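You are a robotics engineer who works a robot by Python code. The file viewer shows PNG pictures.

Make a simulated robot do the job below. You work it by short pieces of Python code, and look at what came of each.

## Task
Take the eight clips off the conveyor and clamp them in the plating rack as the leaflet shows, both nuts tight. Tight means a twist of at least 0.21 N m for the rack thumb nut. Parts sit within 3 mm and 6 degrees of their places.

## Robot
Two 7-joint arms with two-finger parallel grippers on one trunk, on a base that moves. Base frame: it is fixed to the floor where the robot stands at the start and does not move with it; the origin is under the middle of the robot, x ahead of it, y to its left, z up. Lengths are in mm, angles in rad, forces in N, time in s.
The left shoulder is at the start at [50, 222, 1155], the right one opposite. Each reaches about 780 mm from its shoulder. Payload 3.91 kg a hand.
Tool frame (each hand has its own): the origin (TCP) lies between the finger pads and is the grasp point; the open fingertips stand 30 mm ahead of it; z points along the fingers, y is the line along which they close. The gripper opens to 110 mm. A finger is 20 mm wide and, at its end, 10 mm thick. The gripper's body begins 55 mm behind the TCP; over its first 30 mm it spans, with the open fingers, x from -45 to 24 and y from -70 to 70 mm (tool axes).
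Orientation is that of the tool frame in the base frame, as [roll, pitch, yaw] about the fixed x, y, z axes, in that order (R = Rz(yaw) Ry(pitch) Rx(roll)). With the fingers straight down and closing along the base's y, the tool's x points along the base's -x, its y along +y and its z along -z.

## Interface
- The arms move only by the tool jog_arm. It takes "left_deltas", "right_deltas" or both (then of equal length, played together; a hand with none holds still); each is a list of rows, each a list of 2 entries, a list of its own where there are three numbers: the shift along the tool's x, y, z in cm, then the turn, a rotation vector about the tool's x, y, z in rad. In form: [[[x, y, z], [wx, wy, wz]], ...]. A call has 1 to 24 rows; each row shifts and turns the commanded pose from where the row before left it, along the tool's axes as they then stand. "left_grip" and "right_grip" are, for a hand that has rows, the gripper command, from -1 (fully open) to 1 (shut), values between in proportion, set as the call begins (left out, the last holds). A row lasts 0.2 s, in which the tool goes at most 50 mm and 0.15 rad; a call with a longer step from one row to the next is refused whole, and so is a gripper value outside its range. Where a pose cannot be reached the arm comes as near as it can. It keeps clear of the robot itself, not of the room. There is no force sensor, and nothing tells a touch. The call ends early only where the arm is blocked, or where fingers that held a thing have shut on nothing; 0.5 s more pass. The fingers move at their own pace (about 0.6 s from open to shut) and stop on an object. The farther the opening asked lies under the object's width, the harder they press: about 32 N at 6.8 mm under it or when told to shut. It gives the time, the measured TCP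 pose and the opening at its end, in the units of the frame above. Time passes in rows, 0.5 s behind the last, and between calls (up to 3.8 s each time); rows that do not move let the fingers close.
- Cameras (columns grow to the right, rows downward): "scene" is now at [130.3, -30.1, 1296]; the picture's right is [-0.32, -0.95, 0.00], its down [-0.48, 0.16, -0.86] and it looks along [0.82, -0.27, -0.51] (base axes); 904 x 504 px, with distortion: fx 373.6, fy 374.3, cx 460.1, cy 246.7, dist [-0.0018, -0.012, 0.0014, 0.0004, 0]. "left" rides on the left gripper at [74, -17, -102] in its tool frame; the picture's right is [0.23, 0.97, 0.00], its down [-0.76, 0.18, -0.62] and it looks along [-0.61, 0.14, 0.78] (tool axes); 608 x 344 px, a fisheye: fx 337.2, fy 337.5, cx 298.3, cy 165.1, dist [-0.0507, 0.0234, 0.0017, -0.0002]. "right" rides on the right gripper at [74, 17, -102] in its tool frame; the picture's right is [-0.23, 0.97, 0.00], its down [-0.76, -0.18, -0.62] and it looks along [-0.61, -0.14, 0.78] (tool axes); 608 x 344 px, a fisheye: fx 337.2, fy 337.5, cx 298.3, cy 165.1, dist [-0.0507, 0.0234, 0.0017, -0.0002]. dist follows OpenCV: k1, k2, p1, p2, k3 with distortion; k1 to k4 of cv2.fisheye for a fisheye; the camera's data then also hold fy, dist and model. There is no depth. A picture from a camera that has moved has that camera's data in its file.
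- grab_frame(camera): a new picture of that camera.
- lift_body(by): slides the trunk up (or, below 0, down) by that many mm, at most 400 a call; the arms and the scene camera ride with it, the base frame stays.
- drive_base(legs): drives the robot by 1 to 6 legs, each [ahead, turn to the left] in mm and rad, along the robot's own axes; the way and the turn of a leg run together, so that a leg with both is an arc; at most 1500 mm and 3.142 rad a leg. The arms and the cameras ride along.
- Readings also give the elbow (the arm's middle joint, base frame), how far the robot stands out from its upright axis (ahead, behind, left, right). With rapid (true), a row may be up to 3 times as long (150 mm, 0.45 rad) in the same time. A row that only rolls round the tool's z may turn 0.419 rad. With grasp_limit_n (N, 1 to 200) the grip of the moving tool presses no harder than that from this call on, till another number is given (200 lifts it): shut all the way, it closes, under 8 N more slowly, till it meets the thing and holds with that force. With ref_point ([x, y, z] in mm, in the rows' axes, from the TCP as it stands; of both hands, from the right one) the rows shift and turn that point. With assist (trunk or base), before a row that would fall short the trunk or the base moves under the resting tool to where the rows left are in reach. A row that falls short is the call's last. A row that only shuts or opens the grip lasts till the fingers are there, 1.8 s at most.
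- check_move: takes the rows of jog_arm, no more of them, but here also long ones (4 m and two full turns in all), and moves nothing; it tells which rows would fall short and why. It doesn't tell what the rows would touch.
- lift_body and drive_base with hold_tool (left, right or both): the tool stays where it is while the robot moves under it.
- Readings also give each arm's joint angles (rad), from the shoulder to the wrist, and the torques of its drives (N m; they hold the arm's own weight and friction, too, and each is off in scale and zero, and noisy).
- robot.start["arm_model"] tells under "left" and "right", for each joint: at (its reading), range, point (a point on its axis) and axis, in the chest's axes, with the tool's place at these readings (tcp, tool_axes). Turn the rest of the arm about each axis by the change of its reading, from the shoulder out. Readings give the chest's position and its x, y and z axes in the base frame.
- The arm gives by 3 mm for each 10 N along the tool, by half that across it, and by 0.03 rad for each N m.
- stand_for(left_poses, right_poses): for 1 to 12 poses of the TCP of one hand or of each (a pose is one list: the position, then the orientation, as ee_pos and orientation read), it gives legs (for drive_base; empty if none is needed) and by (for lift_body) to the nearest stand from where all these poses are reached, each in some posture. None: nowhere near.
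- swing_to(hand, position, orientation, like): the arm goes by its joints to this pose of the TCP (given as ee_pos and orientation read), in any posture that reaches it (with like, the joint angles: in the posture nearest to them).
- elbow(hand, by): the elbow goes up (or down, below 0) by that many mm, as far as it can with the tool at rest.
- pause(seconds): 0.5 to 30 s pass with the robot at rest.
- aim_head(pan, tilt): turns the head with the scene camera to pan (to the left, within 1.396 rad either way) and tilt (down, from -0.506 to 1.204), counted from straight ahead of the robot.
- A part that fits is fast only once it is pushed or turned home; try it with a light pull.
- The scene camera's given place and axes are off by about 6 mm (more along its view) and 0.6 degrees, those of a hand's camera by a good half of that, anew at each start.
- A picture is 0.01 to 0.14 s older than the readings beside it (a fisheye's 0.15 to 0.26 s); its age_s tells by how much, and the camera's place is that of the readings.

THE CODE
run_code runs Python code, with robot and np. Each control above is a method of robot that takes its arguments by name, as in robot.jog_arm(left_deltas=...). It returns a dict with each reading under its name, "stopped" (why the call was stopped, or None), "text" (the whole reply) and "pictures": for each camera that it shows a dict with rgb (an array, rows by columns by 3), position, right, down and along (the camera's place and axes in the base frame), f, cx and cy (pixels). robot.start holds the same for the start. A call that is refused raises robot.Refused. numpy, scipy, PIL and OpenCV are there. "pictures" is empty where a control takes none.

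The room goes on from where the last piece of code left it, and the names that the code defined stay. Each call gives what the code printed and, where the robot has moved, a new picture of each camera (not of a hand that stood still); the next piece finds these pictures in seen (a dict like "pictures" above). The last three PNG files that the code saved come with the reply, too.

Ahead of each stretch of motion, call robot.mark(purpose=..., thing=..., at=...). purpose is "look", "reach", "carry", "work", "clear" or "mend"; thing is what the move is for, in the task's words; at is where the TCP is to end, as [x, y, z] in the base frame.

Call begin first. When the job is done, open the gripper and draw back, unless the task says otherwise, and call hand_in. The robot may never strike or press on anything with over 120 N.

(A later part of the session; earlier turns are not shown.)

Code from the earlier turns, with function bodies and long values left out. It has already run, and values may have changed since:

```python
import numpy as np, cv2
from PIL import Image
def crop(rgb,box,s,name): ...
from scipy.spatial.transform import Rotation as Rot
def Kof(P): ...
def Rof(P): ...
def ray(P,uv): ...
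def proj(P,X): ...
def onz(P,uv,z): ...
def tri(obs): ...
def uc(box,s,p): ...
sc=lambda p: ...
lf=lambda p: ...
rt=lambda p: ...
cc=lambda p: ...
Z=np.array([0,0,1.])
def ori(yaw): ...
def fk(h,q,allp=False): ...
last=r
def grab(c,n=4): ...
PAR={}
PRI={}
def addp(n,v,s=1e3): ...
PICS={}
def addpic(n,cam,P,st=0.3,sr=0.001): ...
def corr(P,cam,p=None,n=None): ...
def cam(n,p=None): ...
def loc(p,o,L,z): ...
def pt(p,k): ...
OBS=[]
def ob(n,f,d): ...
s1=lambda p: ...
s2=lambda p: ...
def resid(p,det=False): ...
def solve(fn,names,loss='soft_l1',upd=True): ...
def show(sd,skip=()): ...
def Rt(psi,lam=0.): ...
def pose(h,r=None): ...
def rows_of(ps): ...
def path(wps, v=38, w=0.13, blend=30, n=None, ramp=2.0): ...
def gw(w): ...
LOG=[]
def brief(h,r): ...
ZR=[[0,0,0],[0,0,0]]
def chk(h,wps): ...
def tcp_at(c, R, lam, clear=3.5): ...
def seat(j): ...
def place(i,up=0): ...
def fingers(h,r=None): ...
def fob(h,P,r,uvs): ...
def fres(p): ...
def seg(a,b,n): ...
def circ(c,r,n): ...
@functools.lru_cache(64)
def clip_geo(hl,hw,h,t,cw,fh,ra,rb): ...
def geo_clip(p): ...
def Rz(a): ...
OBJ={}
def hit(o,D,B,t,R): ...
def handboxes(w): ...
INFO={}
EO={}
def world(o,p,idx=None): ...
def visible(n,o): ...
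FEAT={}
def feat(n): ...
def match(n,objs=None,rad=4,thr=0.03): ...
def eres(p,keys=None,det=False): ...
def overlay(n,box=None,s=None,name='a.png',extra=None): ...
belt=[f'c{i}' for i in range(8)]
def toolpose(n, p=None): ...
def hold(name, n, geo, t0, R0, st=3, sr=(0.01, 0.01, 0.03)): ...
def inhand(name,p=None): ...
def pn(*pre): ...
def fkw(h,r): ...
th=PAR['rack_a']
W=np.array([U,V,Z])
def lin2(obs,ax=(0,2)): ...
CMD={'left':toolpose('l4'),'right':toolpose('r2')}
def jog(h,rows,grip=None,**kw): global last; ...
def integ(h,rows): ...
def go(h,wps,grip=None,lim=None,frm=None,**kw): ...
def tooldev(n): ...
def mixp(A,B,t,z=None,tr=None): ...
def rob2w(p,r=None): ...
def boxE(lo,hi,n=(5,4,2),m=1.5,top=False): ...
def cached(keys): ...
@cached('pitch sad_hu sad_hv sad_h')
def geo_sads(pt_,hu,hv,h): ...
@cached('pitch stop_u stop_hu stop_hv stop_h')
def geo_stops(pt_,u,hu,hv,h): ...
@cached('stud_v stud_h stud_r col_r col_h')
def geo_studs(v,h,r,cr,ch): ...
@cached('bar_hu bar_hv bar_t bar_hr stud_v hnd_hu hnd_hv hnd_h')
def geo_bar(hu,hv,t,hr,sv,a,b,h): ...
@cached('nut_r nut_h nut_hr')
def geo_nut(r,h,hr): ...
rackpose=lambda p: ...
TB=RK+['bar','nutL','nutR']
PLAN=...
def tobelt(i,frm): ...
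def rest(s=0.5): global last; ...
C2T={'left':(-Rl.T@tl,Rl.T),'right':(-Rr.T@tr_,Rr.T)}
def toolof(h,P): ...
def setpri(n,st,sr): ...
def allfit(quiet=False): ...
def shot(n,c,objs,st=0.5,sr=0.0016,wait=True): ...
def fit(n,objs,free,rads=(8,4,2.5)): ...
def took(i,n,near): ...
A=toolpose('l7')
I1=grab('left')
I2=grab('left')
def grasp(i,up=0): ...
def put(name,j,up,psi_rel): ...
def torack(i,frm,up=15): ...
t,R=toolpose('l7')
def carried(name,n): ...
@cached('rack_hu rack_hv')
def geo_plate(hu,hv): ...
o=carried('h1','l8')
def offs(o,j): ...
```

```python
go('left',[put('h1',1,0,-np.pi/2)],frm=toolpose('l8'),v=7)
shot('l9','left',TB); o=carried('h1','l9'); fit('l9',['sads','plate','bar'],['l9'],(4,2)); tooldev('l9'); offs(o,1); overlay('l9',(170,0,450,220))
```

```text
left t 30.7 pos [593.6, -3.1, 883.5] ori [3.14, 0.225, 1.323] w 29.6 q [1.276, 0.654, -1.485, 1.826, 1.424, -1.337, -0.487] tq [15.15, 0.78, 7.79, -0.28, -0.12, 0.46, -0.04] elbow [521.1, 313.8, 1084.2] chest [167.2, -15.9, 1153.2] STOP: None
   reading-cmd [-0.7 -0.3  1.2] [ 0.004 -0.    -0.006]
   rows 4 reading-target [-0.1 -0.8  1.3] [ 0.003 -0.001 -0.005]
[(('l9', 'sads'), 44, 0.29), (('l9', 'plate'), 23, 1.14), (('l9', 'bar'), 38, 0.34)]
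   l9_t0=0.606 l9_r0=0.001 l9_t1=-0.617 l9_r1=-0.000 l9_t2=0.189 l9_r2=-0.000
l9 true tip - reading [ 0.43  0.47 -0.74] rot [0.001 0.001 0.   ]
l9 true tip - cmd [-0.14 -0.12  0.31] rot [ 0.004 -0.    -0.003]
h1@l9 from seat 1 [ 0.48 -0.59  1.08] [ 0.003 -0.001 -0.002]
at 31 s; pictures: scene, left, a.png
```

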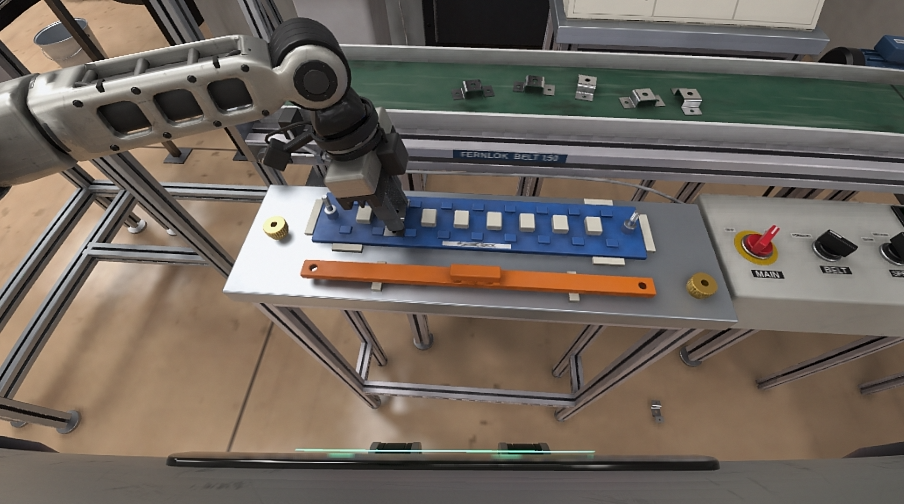

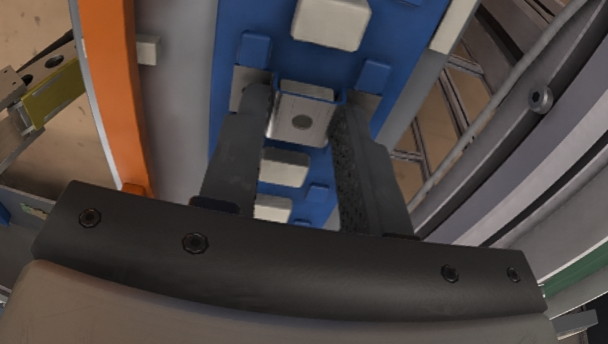

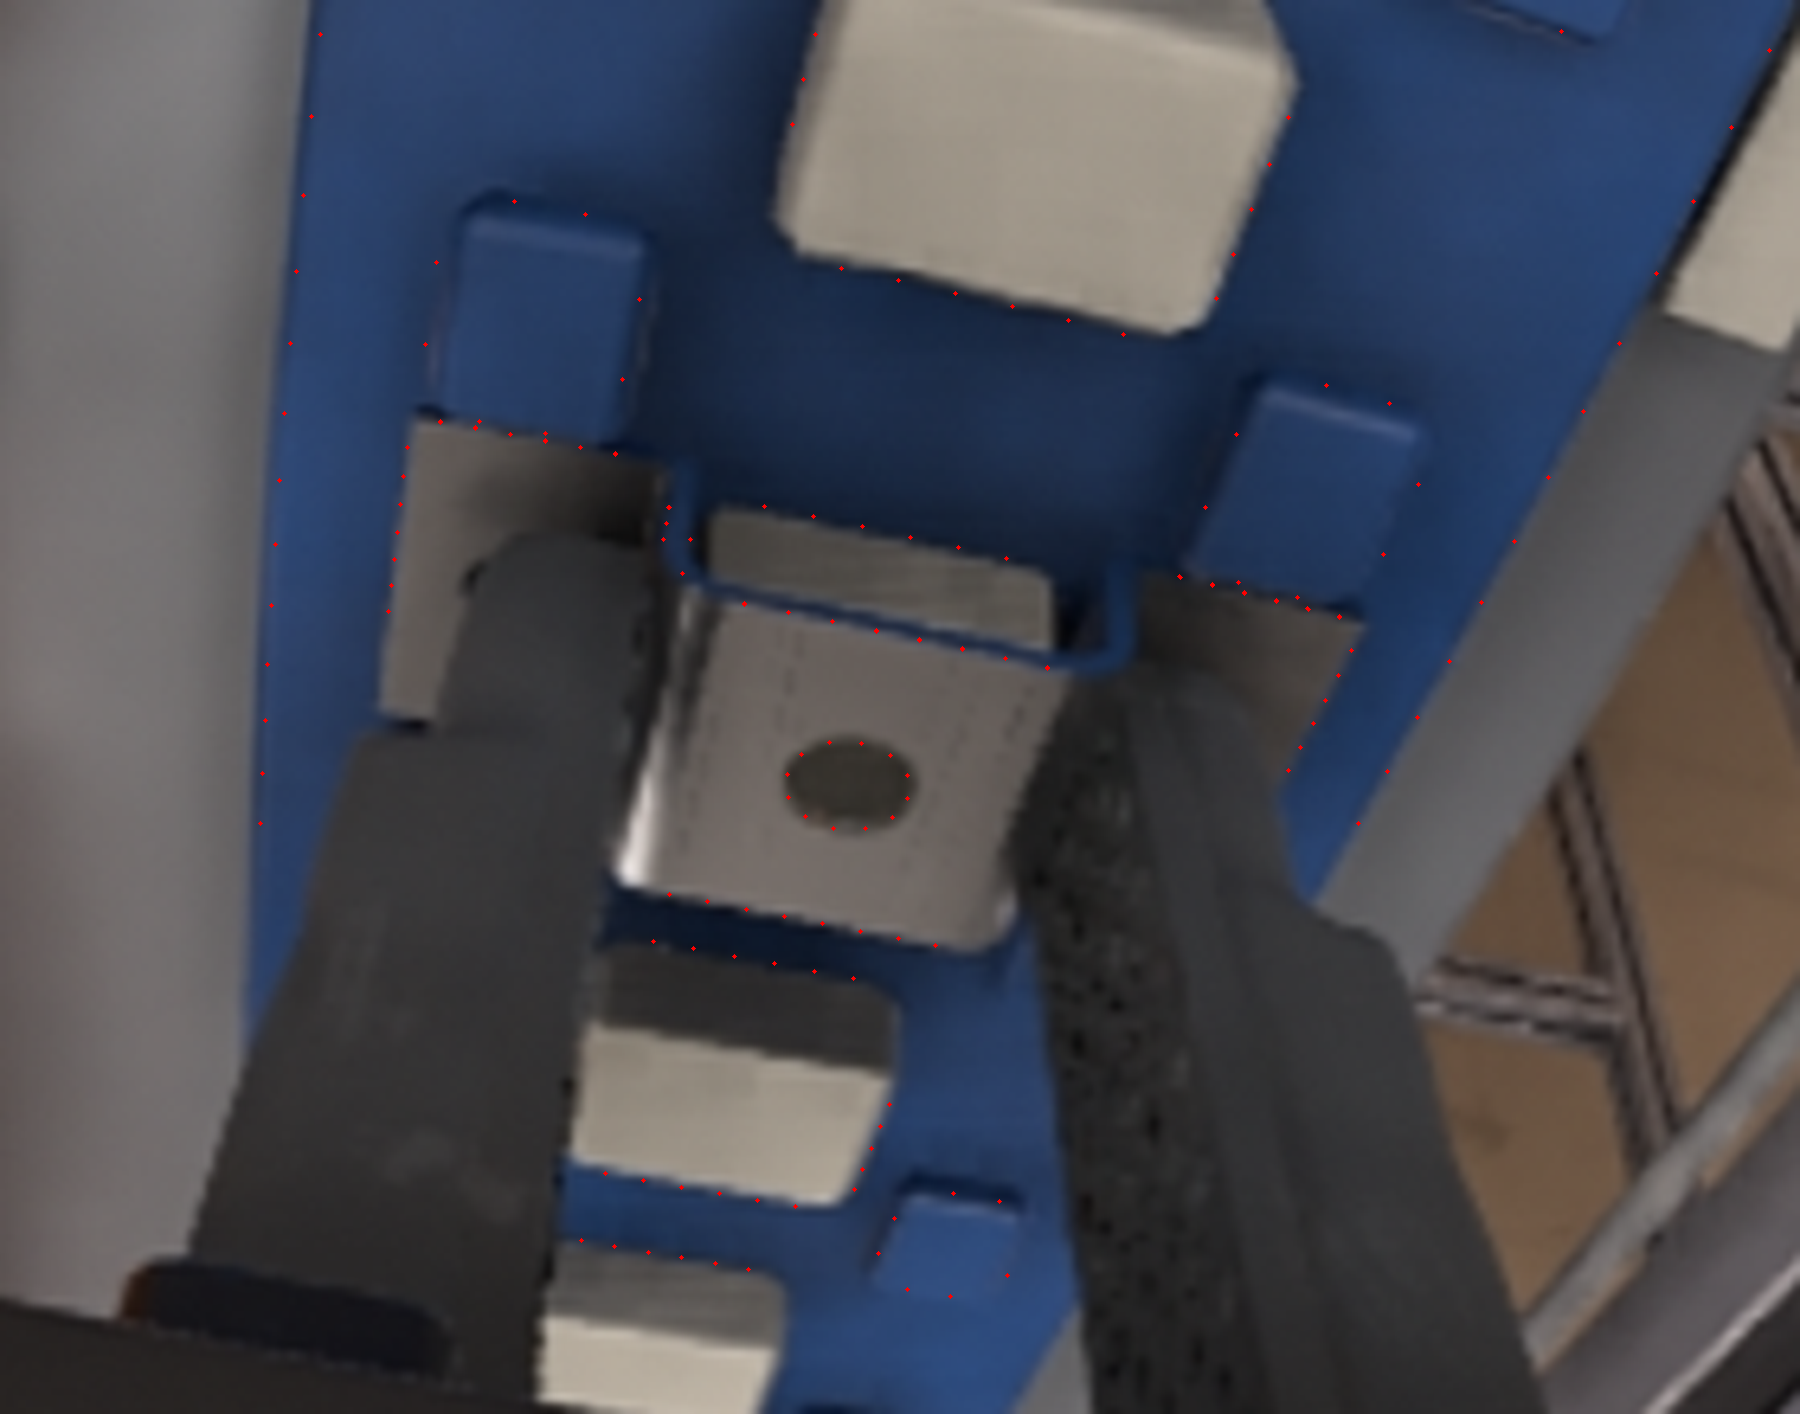

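```python
placed=[]
def release(i,n):
    h,_,_,j,_=PLAN[i]; A=toolpose(n); t,R=OBJ[f'h{i}@{n}'][1](PAR)
    robot.mark(purpose='clear',thing='clip',at=(A[0]+Z*50).tolist())
    jog(h,[ZR],grip=44)
    addp(f'p{j}_x',t[0],2); addp(f'p{j}_y',t[1],2); addp(f'p{j}_a',PAR['rack_a'],0.03); addp(f'p{j}_z',0.8,1.5)
    OBJ[f'p{j}']=(geo_clip,lambda p:(np.array([p[f'p{j}_x'],p[f'p{j}_y'],p['rack_z']+p[f'p{j}_z']]),Rz(p[f'p{j}_a']))); placed.append(f'p{j}')
    I=grab(h); Image.fromarray(np.concatenate([Q['rgb'][20:170,190:420] for Q in (PICS[n][1],I)],1)).resize((1840,600),Image.LANCZOS).save('b.png')
    return A
A=release(1,'l9')
tobelt(0,A)
shot('l10','left',belt); fit('l10',['c0'],['l10']); tooldev('l10'); overlay('l10')
```

```text
left t 31.8 pos [593.7, -2.9, 883.4] ori [3.139, 0.225, 1.325] w 44.4 q [1.276, 0.654, -1.485, 1.826, 1.424, -1.335, -0.485] tq [15.49, 0.86, 8.0, -0.06, 0.06, 0.45, -0.06] elbow [520.4, 316.6, 1084.1] chest [167.2, -15.8, 1153.2] STOP: None
   reading-cmd [-0.6 -0.1  1.1] [ 0.004 -0.001 -0.004]
left t 34.9 pos [848.6, 99.5, 957.3] ori [3.137, -0.18, 0.294] w 44.4 q [1.527, 0.307, -1.501, 0.634, 1.374, -1.443, -2.335] tq [20.82, 1.24, 4.39, -0.79, -0.26, 0.55, 0.01] elbow [554.6, 213.7, 1144.5] chest [167.7, -14.3, 1156.7] STOP: None
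   reading-cmd [ 0.7 -0.5  0.5] [-0.005  0.006 -0.002]
   rows 13 reading-target [ 0.3  0.7 -0.6] [-0.009  0.006  0.001]
[(('l10', 'c0'), 87, 0.21)]
   l10_t0=0.195 l10_r0=0.000 l10_t1=-0.318 l10_r1=0.000 l10_t2=-0.093 l10_r2=-0.000
l10 true tip - reading [ 0.42  0.12 -0.08] rot [ 0. -0.  0.]
l10 true tip - cmd [ 1.15 -0.16  0.33] rot [-0.004  0.006  0.001]
at 35 s; pictures: scene, left, b.png, a.png
```

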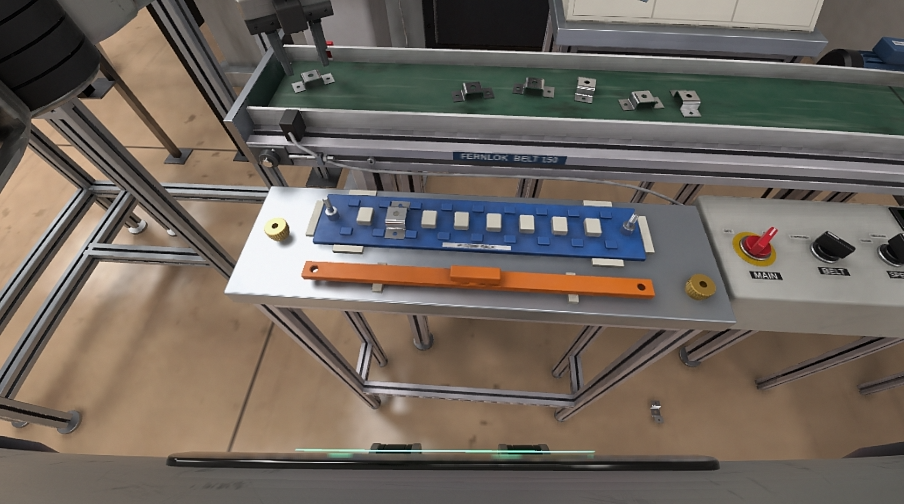

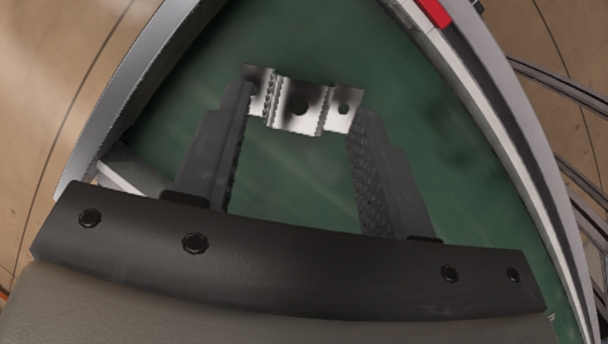

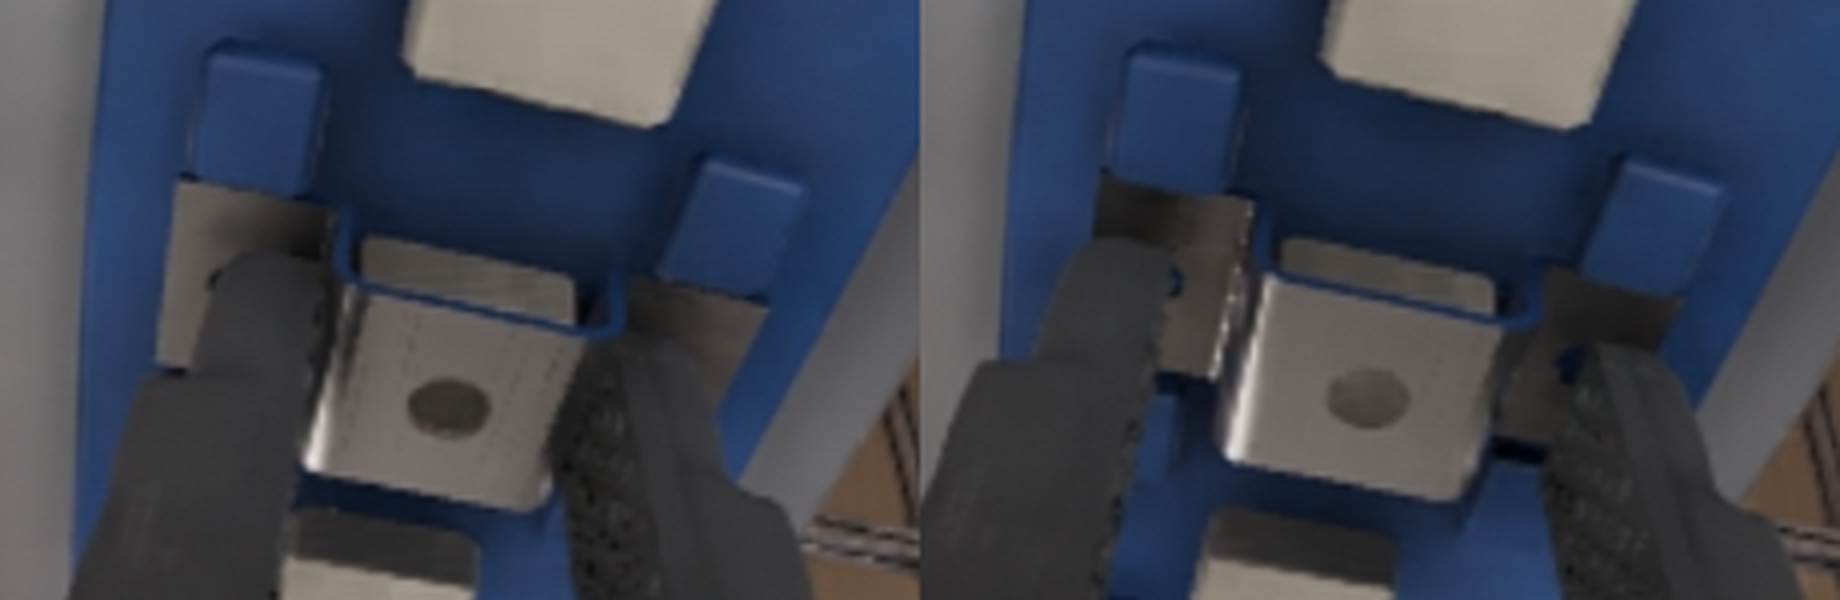

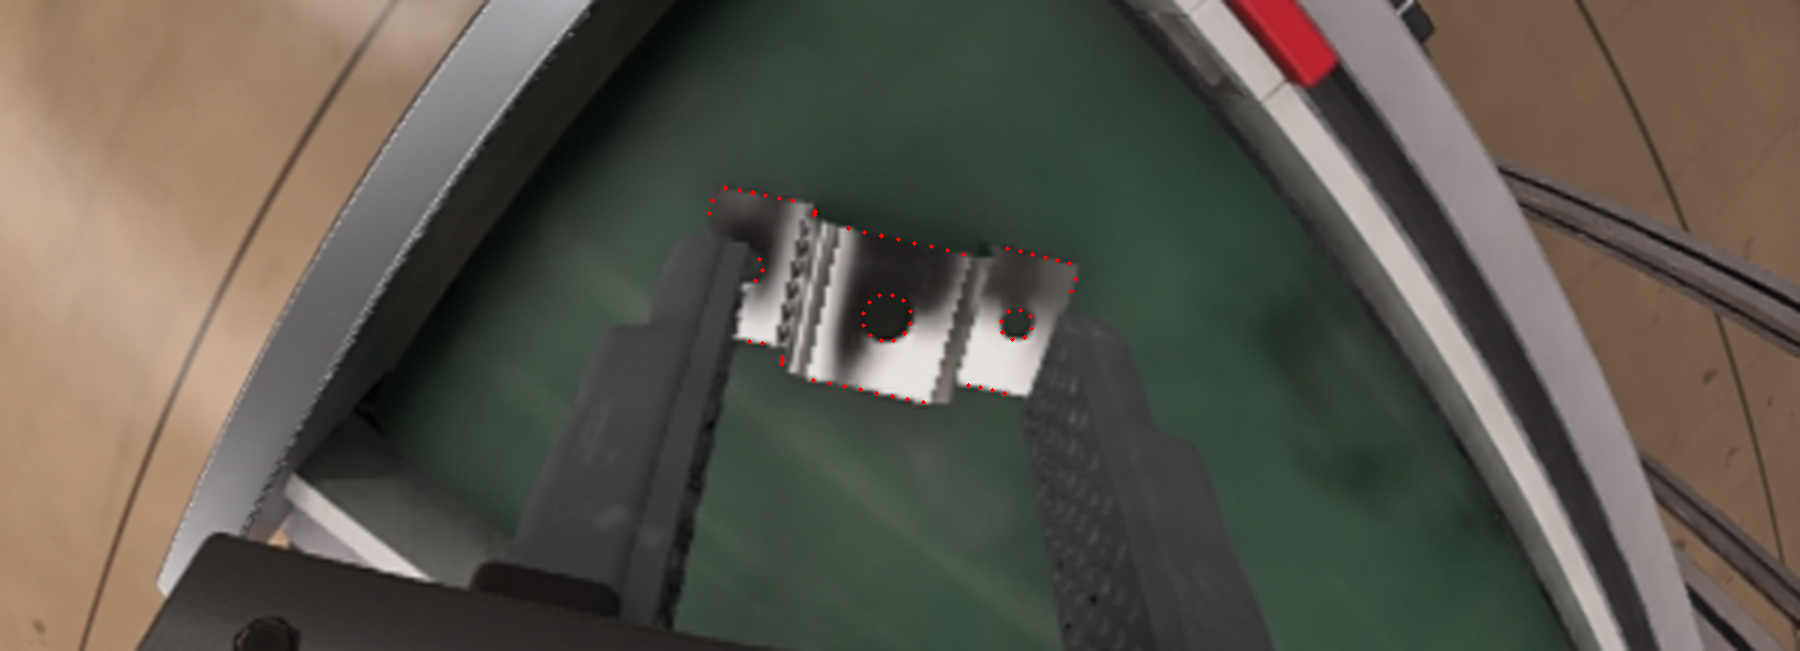

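```python
PAR['p1_z']=-0.2; PRI['p1_z']=(-0.2,1.5)
def put(name,j,up,psi_rel):
    a,B=inhand(name); best=None
    for k in (0,np.pi):
        R=Rz(PAR['rack_a']+k)@B.T; s=R[:,1]@Rt(PAR['rack_a']+psi_rel)[:,1]
        if best is None or s>best[0]: best=(s,R)
    R=best[1]; return seat(j)+Z*(-0.3+up)-R@a,R
def took(i,n,near):
    h=PLAN[i][0]
    if f'c{i}' in belt: belt.remove(f'c{i}')
    shot(n,h,belt,wait=False)
    if near: fit(n,near,[n],(5,2.5))
    tooldev(n); t,R=toolpose(n); tc,Rc=OBJ[f'c{i}'][1](PAR); a=R.T@(tc-t); a0=a.copy(); a[1]=0
    Bm=R.T@Rc; x=Bm[:,0]; y=np.array([0,np.sign(x[1]),0]); Bm=Rot.from_rotvec(np.cross(x,y)).as_matrix()@Bm
    hold(f'h{i}',n,geo_clip,a,Bm,st=(1.0,1.5,0.5),sr=(0.003,0.004,0.006)); fit(n,[f'h{i}'],[f'h{i}'],(5,2.5)); print('in hand',a0,inhand(f'h{i}')[0])
def pick(i,n0,n1,near):
    h=PLAN[i][0]; go(h,[grasp(i)],v=16,frm=toolpose(n0)); jog(h,[ZR],grip=0,grasp_limit_n=8); took(i,n1,near); overlay(n1,(160,40,460,200),s=4,name='c.png')
    assert 29<last[h+'_width']<30.5 and np.median(np.abs(eres(PAR,[(n1,f'h{i}')])))<0.8
def hover(i,n):
    h,_,_,j,_=PLAN[i]; shot(n,h,TB+placed); o=carried(f'h{i}',n); fit(n,['sads','plate','bar','studs']+placed,[n],(6,3,2)); match(n,[o],2.5); eres(PAR,[(n,o)],True); tooldev(n); offs(o,j); overlay(n,(130,0,490,220))
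pick(0,'l10','l11',[])
torack(0,toolpose('l11')); hover(0,'l12')
```

```text
left t 36.6 pos [848.2, 98.6, 932.6] ori [3.141, -0.193, 0.285] w 44.4 q [1.485, 0.316, -1.506, 0.661, 1.347, -1.398, -2.314] tq [20.57, 0.3, 4.65, -1.14, -0.22, 0.53, -0.09] elbow [557.0, 217.3, 1128.9] chest [167.7, -14.4, 1156.7] STOP: None
   reading-cmd [ 1.4 -0.4 -0.9] [-0.003  0.003 -0.006]
   rows 4 reading-target [ 0.2 -0.2 -1.3] [ 0.001 -0.003 -0.007]
left t 37.9 pos [848.2, 98.6, 932.5] ori [3.141, -0.193, 0.285] w 29.7 q [1.485, 0.316, -1.506, 0.661, 1.347, -1.398, -2.314] tq [21.0, 0.76, 4.88, -0.35, -0.17, 0.46, -0.04] elbow [557.0, 217.3, 1128.9] chest [167.7, -14.3, 1156.7] STOP: None
   reading-cmd [ 1.4 -0.4 -1. ] [-0.003  0.003 -0.006]
l11 true tip - reading [0. 0. 0.] rot [ 0.  0. -0.]
l11 true tip - cmd [ 1.02 -1.11 -0.66] rot [-0.003  0.002 -0.005]
[(('l11', 'h0'), 73, 0.27)]
   h0_t0=-0.005 h0_r0=0.000 h0_t1=-0.405 h0_r1=0.000 h0_t2=-0.965 h0_r2=0.001
in hand [-1.276 -0.738 31.883] [-1.858 -0.005 32.753]
left t 41.1 pos [601.9, 33.7, 895.8] ori [3.139, -0.193, 1.33] w 29.4 q [1.408, 0.538, -1.606, 1.803, 1.337, -1.669, -0.358] tq [15.84, 1.04, 7.52, -0.49, -0.17, 0.16, 0.0] elbow [539.1, 281.5, 1108.7] chest [168.0, -14.5, 1152.6] STOP: None
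   reading-cmd [-0.4  1.6 -0.1] [-0.003  0.    -0.005]
   rows 14 reading-target [-0.7  1.5 -0.4] [ 0.    -0.002 -0.   ]
[(('l12', 'sads'), 12, 0.28), (('l12', 'plate'), 6, 1.57), (('l12', 'bar'), 28, 0.56), (('l12', 'studs'), 24, 0.35), (('l12', 'p1'), 33, 0.45)]
   l12_t0=-0.159 l12_r0=-0.001 l12_t1=0.141 l12_r1=0.001 l12_t2=0.436 l12_r2=-0.001
[(('l12', 'h0@l12'), 73, 0.59)]
l12 true tip - reading [ 0.15 -0.49 -0.25] rot [-0.001 -0.001  0.001]
l12 true tip - cmd [-0.93  0.99 -0.04] rot [-0.006 -0.002 -0.004]
h0@l12 from seat 0 [-1.23  1.04 14.38] [-0.003 -0.004  0.001]
at 42 s; pictures: scene, left, c.png, a.png
```

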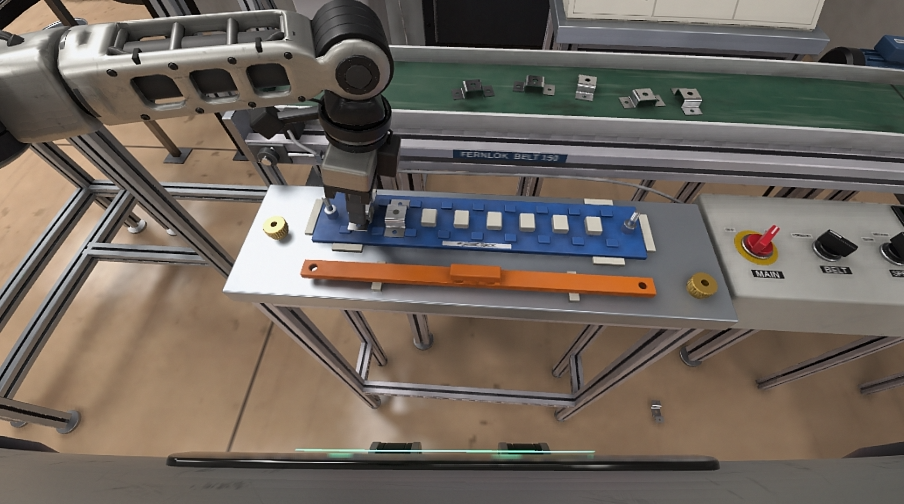

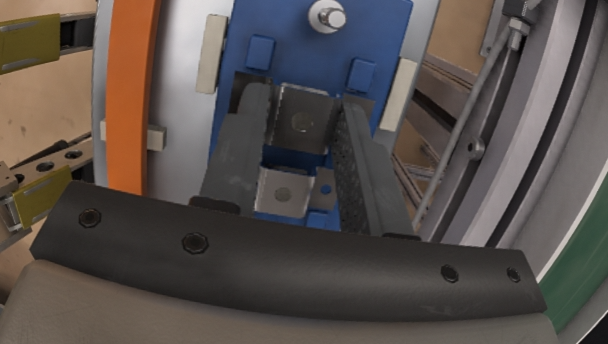

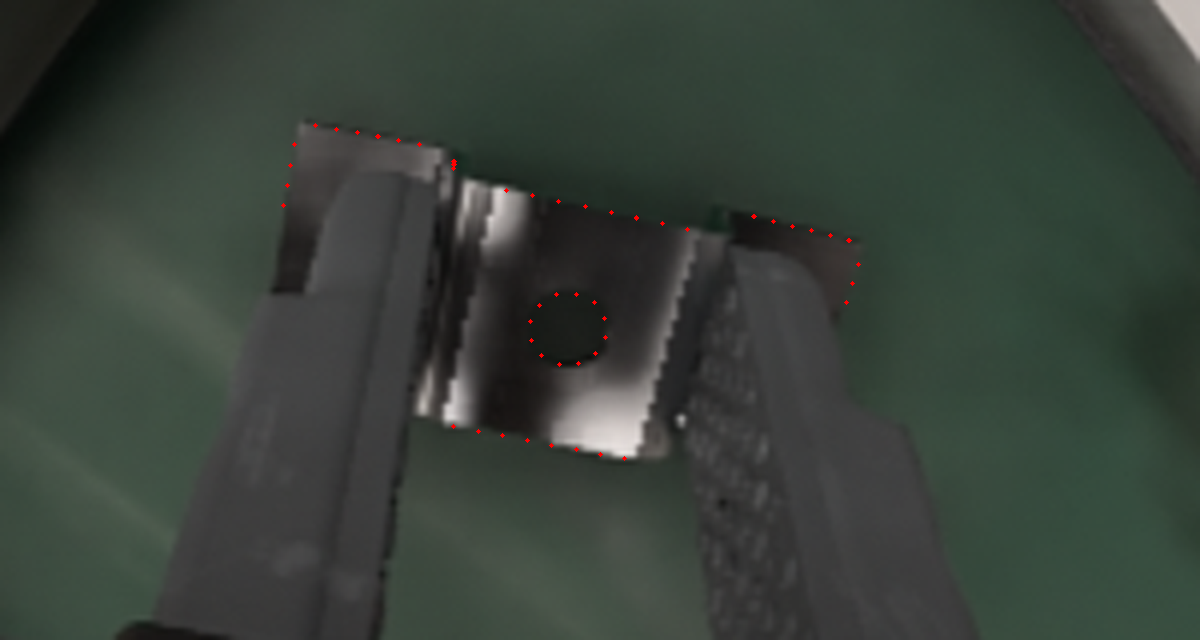

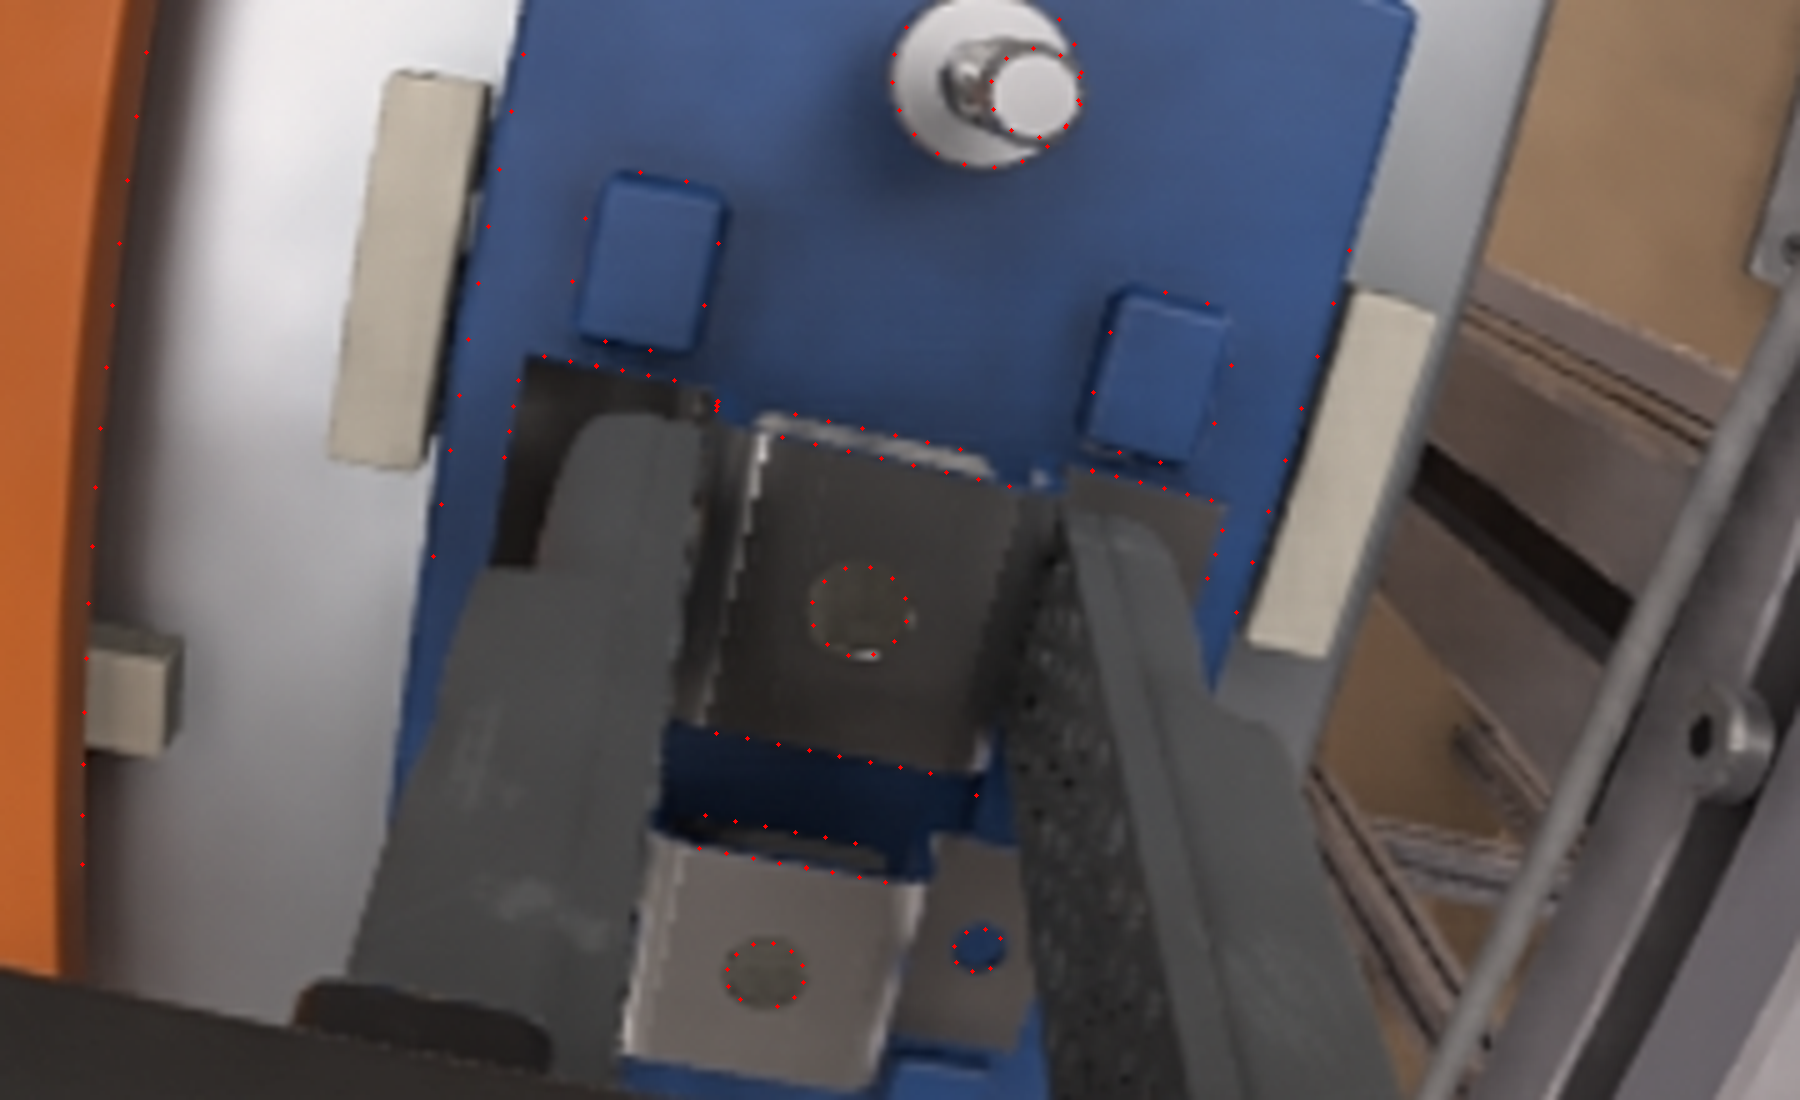

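```python
addp('plate_dz',-1.5,1.5); PAR['rack_hu']=41
@cached('rack_hu rack_hv plate_dz')
def geo_plate(hu,hv,dz):
    B=[([-hu,-hv,dz-5],[hu,hv,dz])]; E=boxE(*B[0],n=(10,70),top=True); return E,np.zeros(len(E)),np.array(B,float)
OBJ['plate']=(geo_plate,rackpose)
for n in ['l5','l8','l9','l12']: match(n,['plate'],2.5)
allfit(); print(PAR['plate_dz'])
for n in ['l8','l9','l12']: tooldev(n)
offs('h1@l8',1); offs('h1@l9',1); offs('h0@l12',0); offs('p1',1)
```

```text
left_t0=-1.617±0.2; left_r0=-0.001279±0.001; left_t1=0.4456±0.3; left_r1=0.002956±0.001; left_t2=4.255±0.4; left_r2=-0.003546±0.0009; left_f=-0.0005367±0.001; right_t0=2.385±0.5; right_r0=0.001872±0.003; right_t1=2.898±0.5; right_r1=-0.0005813±0.003; right_t2=-3.841±0.7; right_r2=-0.00973±0.002; right_f=0.003439±0.002; rack_x=566.5±0.3; rack_y=-113.3±0.3; rack_a=-0.2401±0.001; rack_z=850±0.4; pitch=44.02±0.03; sad_h=8.03±0.2; stud_v=200.2±0.1; stud_h=38.31±0.3; rack_hu=41.7±0.1; rack_hv=220.6±0.3; bar_x=481.1±0.3; bar_y=-92.45±0.3; bar_a=-0.2401±0.001; bar_z=857.6±0.4; bar_hu=10.77±0.1; bar_hv=214.1±0.2; nut_z=858.2±0.5; belt_z=901.7±0.4; fing_z=29.43±0.4; fing_x=9.756±0.09; fing_dw=0.7949±0.1; sad_hu=12.57±0.06; sad_hv=10.13±0.06; rack_t=6±2; stud_r=3.267±0.09; bar_t=8.285±0.4; bar_hr=4.023±0.1; nut_r=14.41±0.08; nut_h=17±3; nut_hr=3.551±0.1
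-2.7840736511523065
l8 true tip - reading [ 0.47 -0.69 -0.03] rot [-0.    -0.001  0.002]
l8 true tip - cmd [-0.87  0.54  0.59] rot [ 0.001 -0.    -0.001]
l9 true tip - reading [ 0.15  0.48 -0.13] rot [ 0.  0. -0.]
l9 true tip - cmd [-0.42 -0.1   0.91] rot [ 0.004 -0.001 -0.003]
l12 true tip - reading [-0.1  -0.46 -0.28] rot [-0.  0. -0.]
l12 true tip - cmd [-1.18  1.02 -0.07] rot [-0.005 -0.    -0.006]
h1@l8 from seat 1 [-0.55  0.12 14.21] [ 0.003 -0.003  0.006]
h1@l9 from seat 1 [ 0.33 -0.38  1.  ] [ 0.003 -0.002 -0.002]
h0@l12 from seat 0 [-1.34  1.05 13.37] [-0.005 -0.004  0.002]
p1 from seat 1 [ 0.    0.3  -0.03] [0.    0.    0.003]
at 42 s; pictures: none, as the robot has not moved
```

```python
def lower(i,n0,n1,dz=-0.4,k=0.5):
    h,_,_,j,o=PLAN[i]; A=toolpose(n0); Cm=INFO[n0]['cmd'][h]; F=(A[0]+k*(Cm[0]+30*Cm[1][:,2]-A[0]-30*A[1][:,2])*[1,1,0],A[1])
    go(h,[put(f'h{i}',j,dz,o)],frm=F,v=7); hover(i,n1)
lower(0,'l12','l13',k=0.7)
```

```text
left t 42.8 pos [602.4, 30.9, 883.5] ori [-3.135, -0.199, 1.329] w 29.4 q [1.388, 0.52, -1.62, 1.772, 1.319, -1.655, -0.368] tq [15.95, 1.19, 7.89, -0.44, -0.25, 0.21, -0.02] elbow [538.5, 274.7, 1103.0] chest [168.0, -14.6, 1152.6] STOP: None
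   reading-cmd [ 0.1 -0.6  1.7] [-0.002  0.005 -0.002]
   rows 5 reading-target [ 0.5 -1.   1.8] [0.003 0.005 0.003]
[(('l13', 'sads'), 12, 0.34), (('l13', 'plate'), 17, 0.36), (('l13', 'bar'), 26, 0.41), (('l13', 'studs'), 23, 0.4), (('l13', 'p1'), 24, 0.11)]
   l13_t0=0.504 l13_r0=-0.001 l13_t1=-0.175 l13_r1=0.001 l13_t2=-0.091 l13_r2=0.001
[(('l13', 'h0@l13'), 74, 0.55)]
l13 true tip - reading [0.57 0.22 0.06] rot [-0.    -0.001 -0.001]
l13 true tip - cmd [-0.07  0.26  1.06] rot [-0.002  0.003 -0.003]
h0@l13 from seat 0 [0.28 0.03 0.42] [0.003 0.003 0.003]
at 43 s; pictures: scene, left, a.png
```

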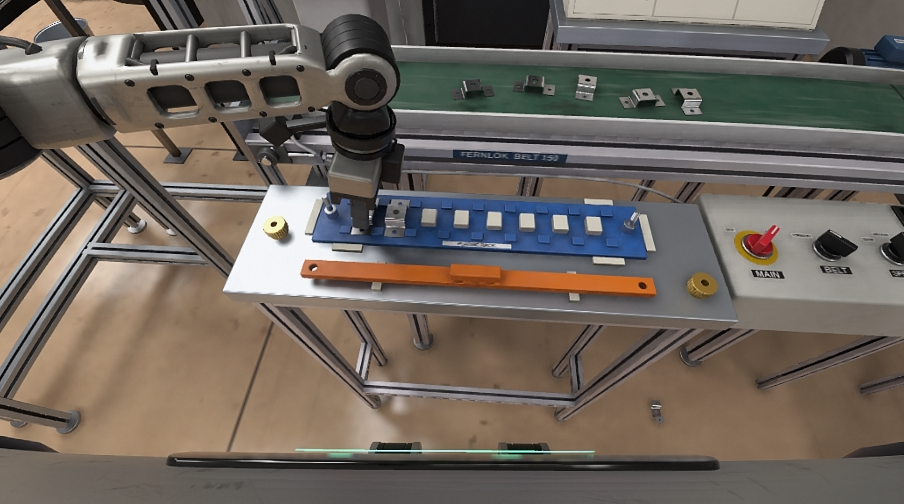

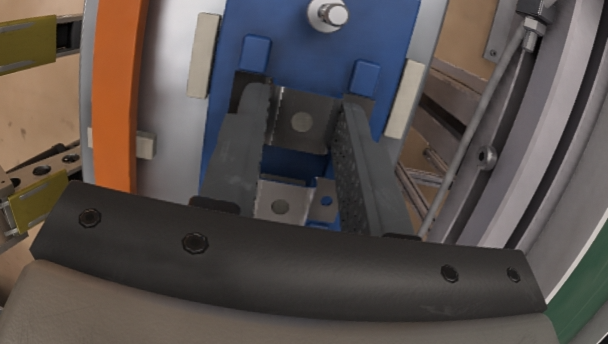

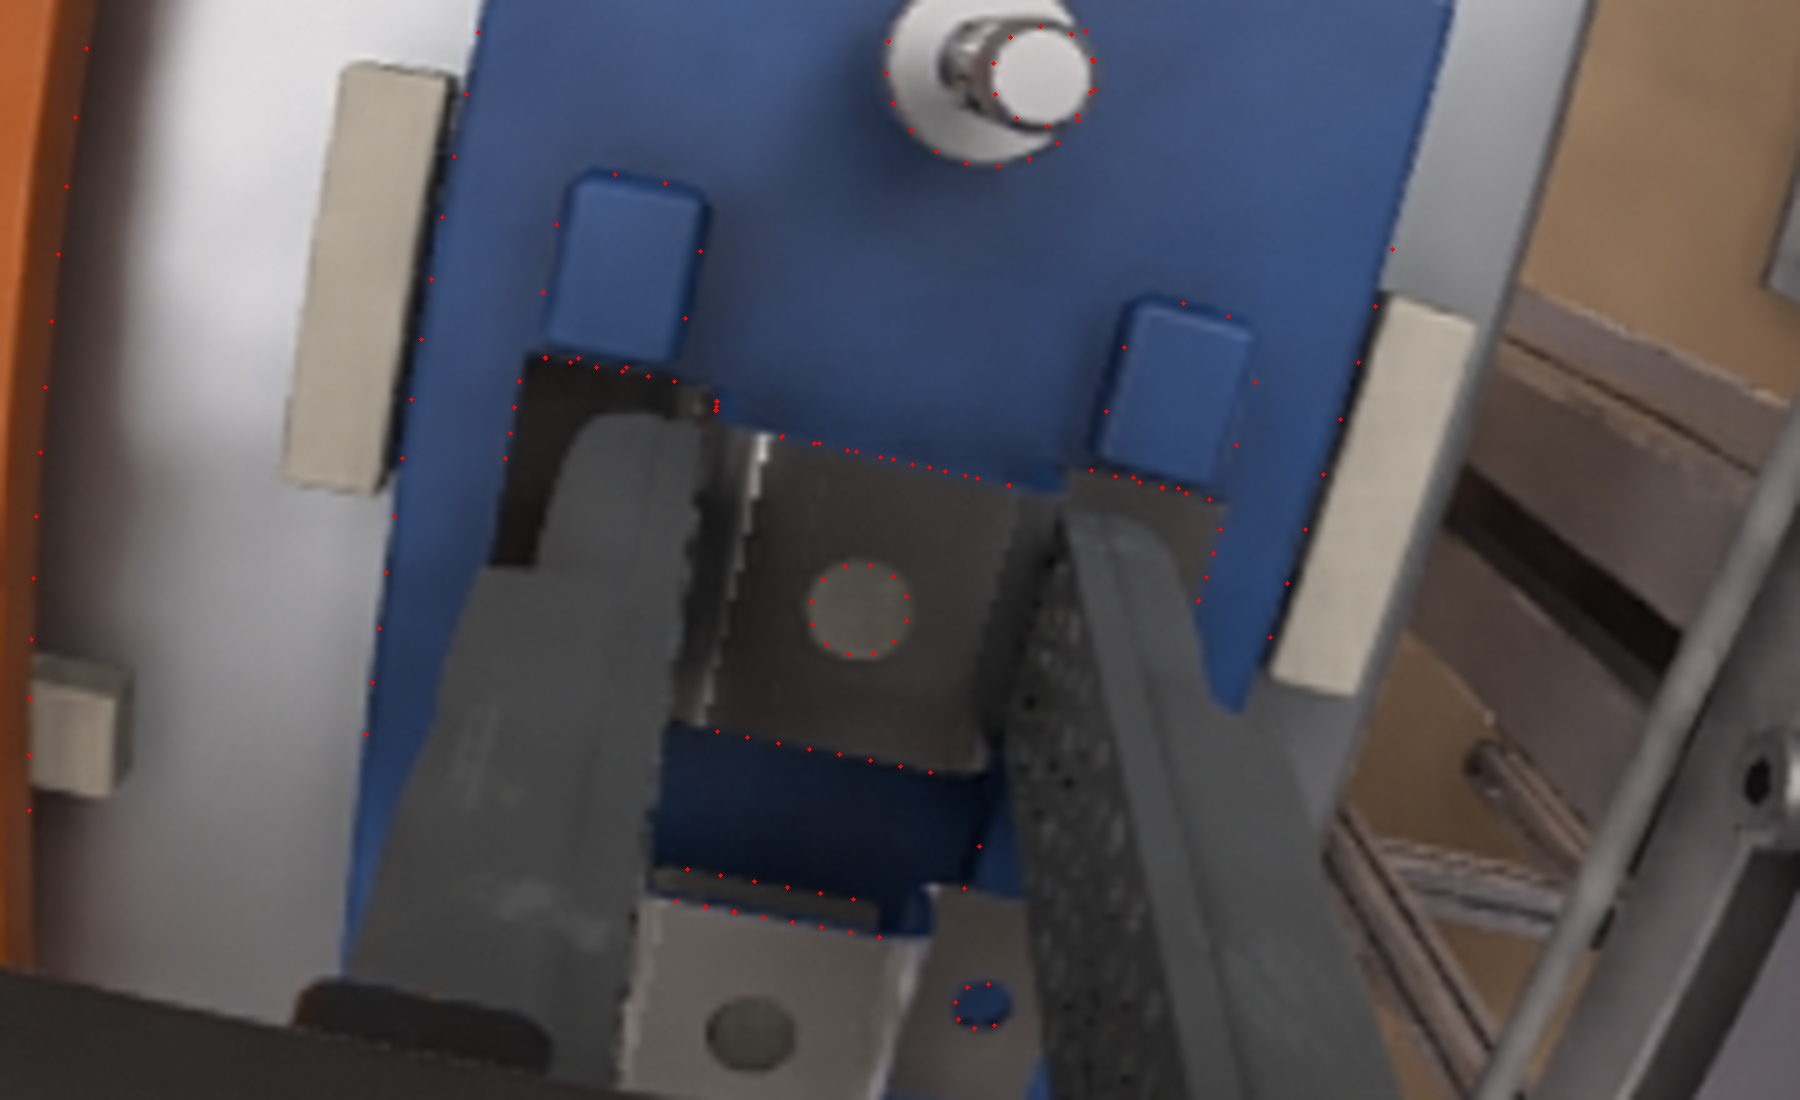

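```python
def go2(wl,wr,fl=None,fr=None,gl=None,gr=None,lim=None,**kw):
    global last
    wl=[fl or pose('left')]+wl; wr=[fr or pose('right')]+wr; n=max(len(path(wl,**kw)),len(path(wr,**kw)))-1; assert n<=24,n
    a=dict(left_deltas=rows_of(path(wl,n=n,**kw)),right_deltas=rows_of(path(wr,n=n,**kw)))
    if gl is not None: a['left_grip']=gw(gl)
    if gr is not None: a['right_grip']=gw(gr)
    if lim: a['grasp_limit_n']=lim
    last=robot.jog_arm(**a); LOG.append({k:v for k,v in last.items() if k!='pictures'})
    for h in ('left','right'):
        integ(h,a[h+'_deltas']); brief(h,last)
        if last['stopped']: CMD[h]=pose(h)
    if last['stopped']: raise RuntimeError(last['text'])
A=release(0,'l13'); PAR['p0_z']=0; PRI['p0_z']=(0,1.5)
park=(W.T@np.array([500,300,1010.]),Rt(th-1.2,0))
robot.mark(purpose='reach',thing='clip',at=grasp(7)[0].tolist())
B=grasp(7,26); Ar=pose('right'); CMD['right']=Ar
go2([(A[0]+Z*80,A[1]),park],[mixp(Ar,B,0.9,B[0][2]+35),B],fl=A,gr=44,lim=8,blend=20)
shot('r6','right',belt,0.7,0.002); fit('r6',['c7','c6','c5'],['r6']); tooldev('r6'); overlay('r6')
```

```text
left t 43.9 pos [602.5, 31.1, 883.6] ori [-3.136, -0.2, 1.329] w 44.4 q [1.388, 0.52, -1.62, 1.772, 1.319, -1.655, -0.368] tq [15.91, 0.87, 7.67, -0.47, -0.1, 0.16, -0.04] elbow [540.0, 277.6, 1104.9] chest [168.0, -14.5, 1152.6] STOP: None
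   reading-cmd [ 0.2 -0.4  1.8] [-0.001  0.004 -0.003]
left t 48.2 pos [556.9, 171.8, 1009.0] ori [-3.141, -0.005, 1.701] w 44.4 q [1.525, 1.162, -1.346, 2.19, 1.663, -1.733, -0.227] tq [11.78, 0.21, 6.75, -1.72, -0.06, 0.27, -0.03] elbow [439.2, 430.8, 1152.2] chest [167.9, -14.6, 1152.9] STOP: None
right t 48.2 pos [697.9, -463.1, 958.9] ori [3.141, -0.029, -1.706] w 55.7 q [1.429, 0.536, -1.18, 0.707, 1.22, -1.686, -1.487] tq [14.27, -0.41, 4.59, 1.45, -0.07, -0.05, -0.02] elbow [414.2, -423.8, 1124.5] chest [167.9, -14.6, 1152.9] STOP: None
[(('r6', 'c7'), 97, 0.35), (('r6', 'c6'), 57, 0.41)]
   r6_t0=0.460 r6_r0=-0.001 r6_t1=-0.695 r6_r1=-0.000 r6_t2=-0.053 r6_r2=0.003
r6 true tip - reading [-0.58 -0.44 -0.34] rot [ 0.001  0.001 -0.002]
r6 true tip - cmd [-0.67 -0.54  0.22] rot [0.002 0.001 0.003]
at 49 s; pictures: scene, right, left, b.png, a.png
```

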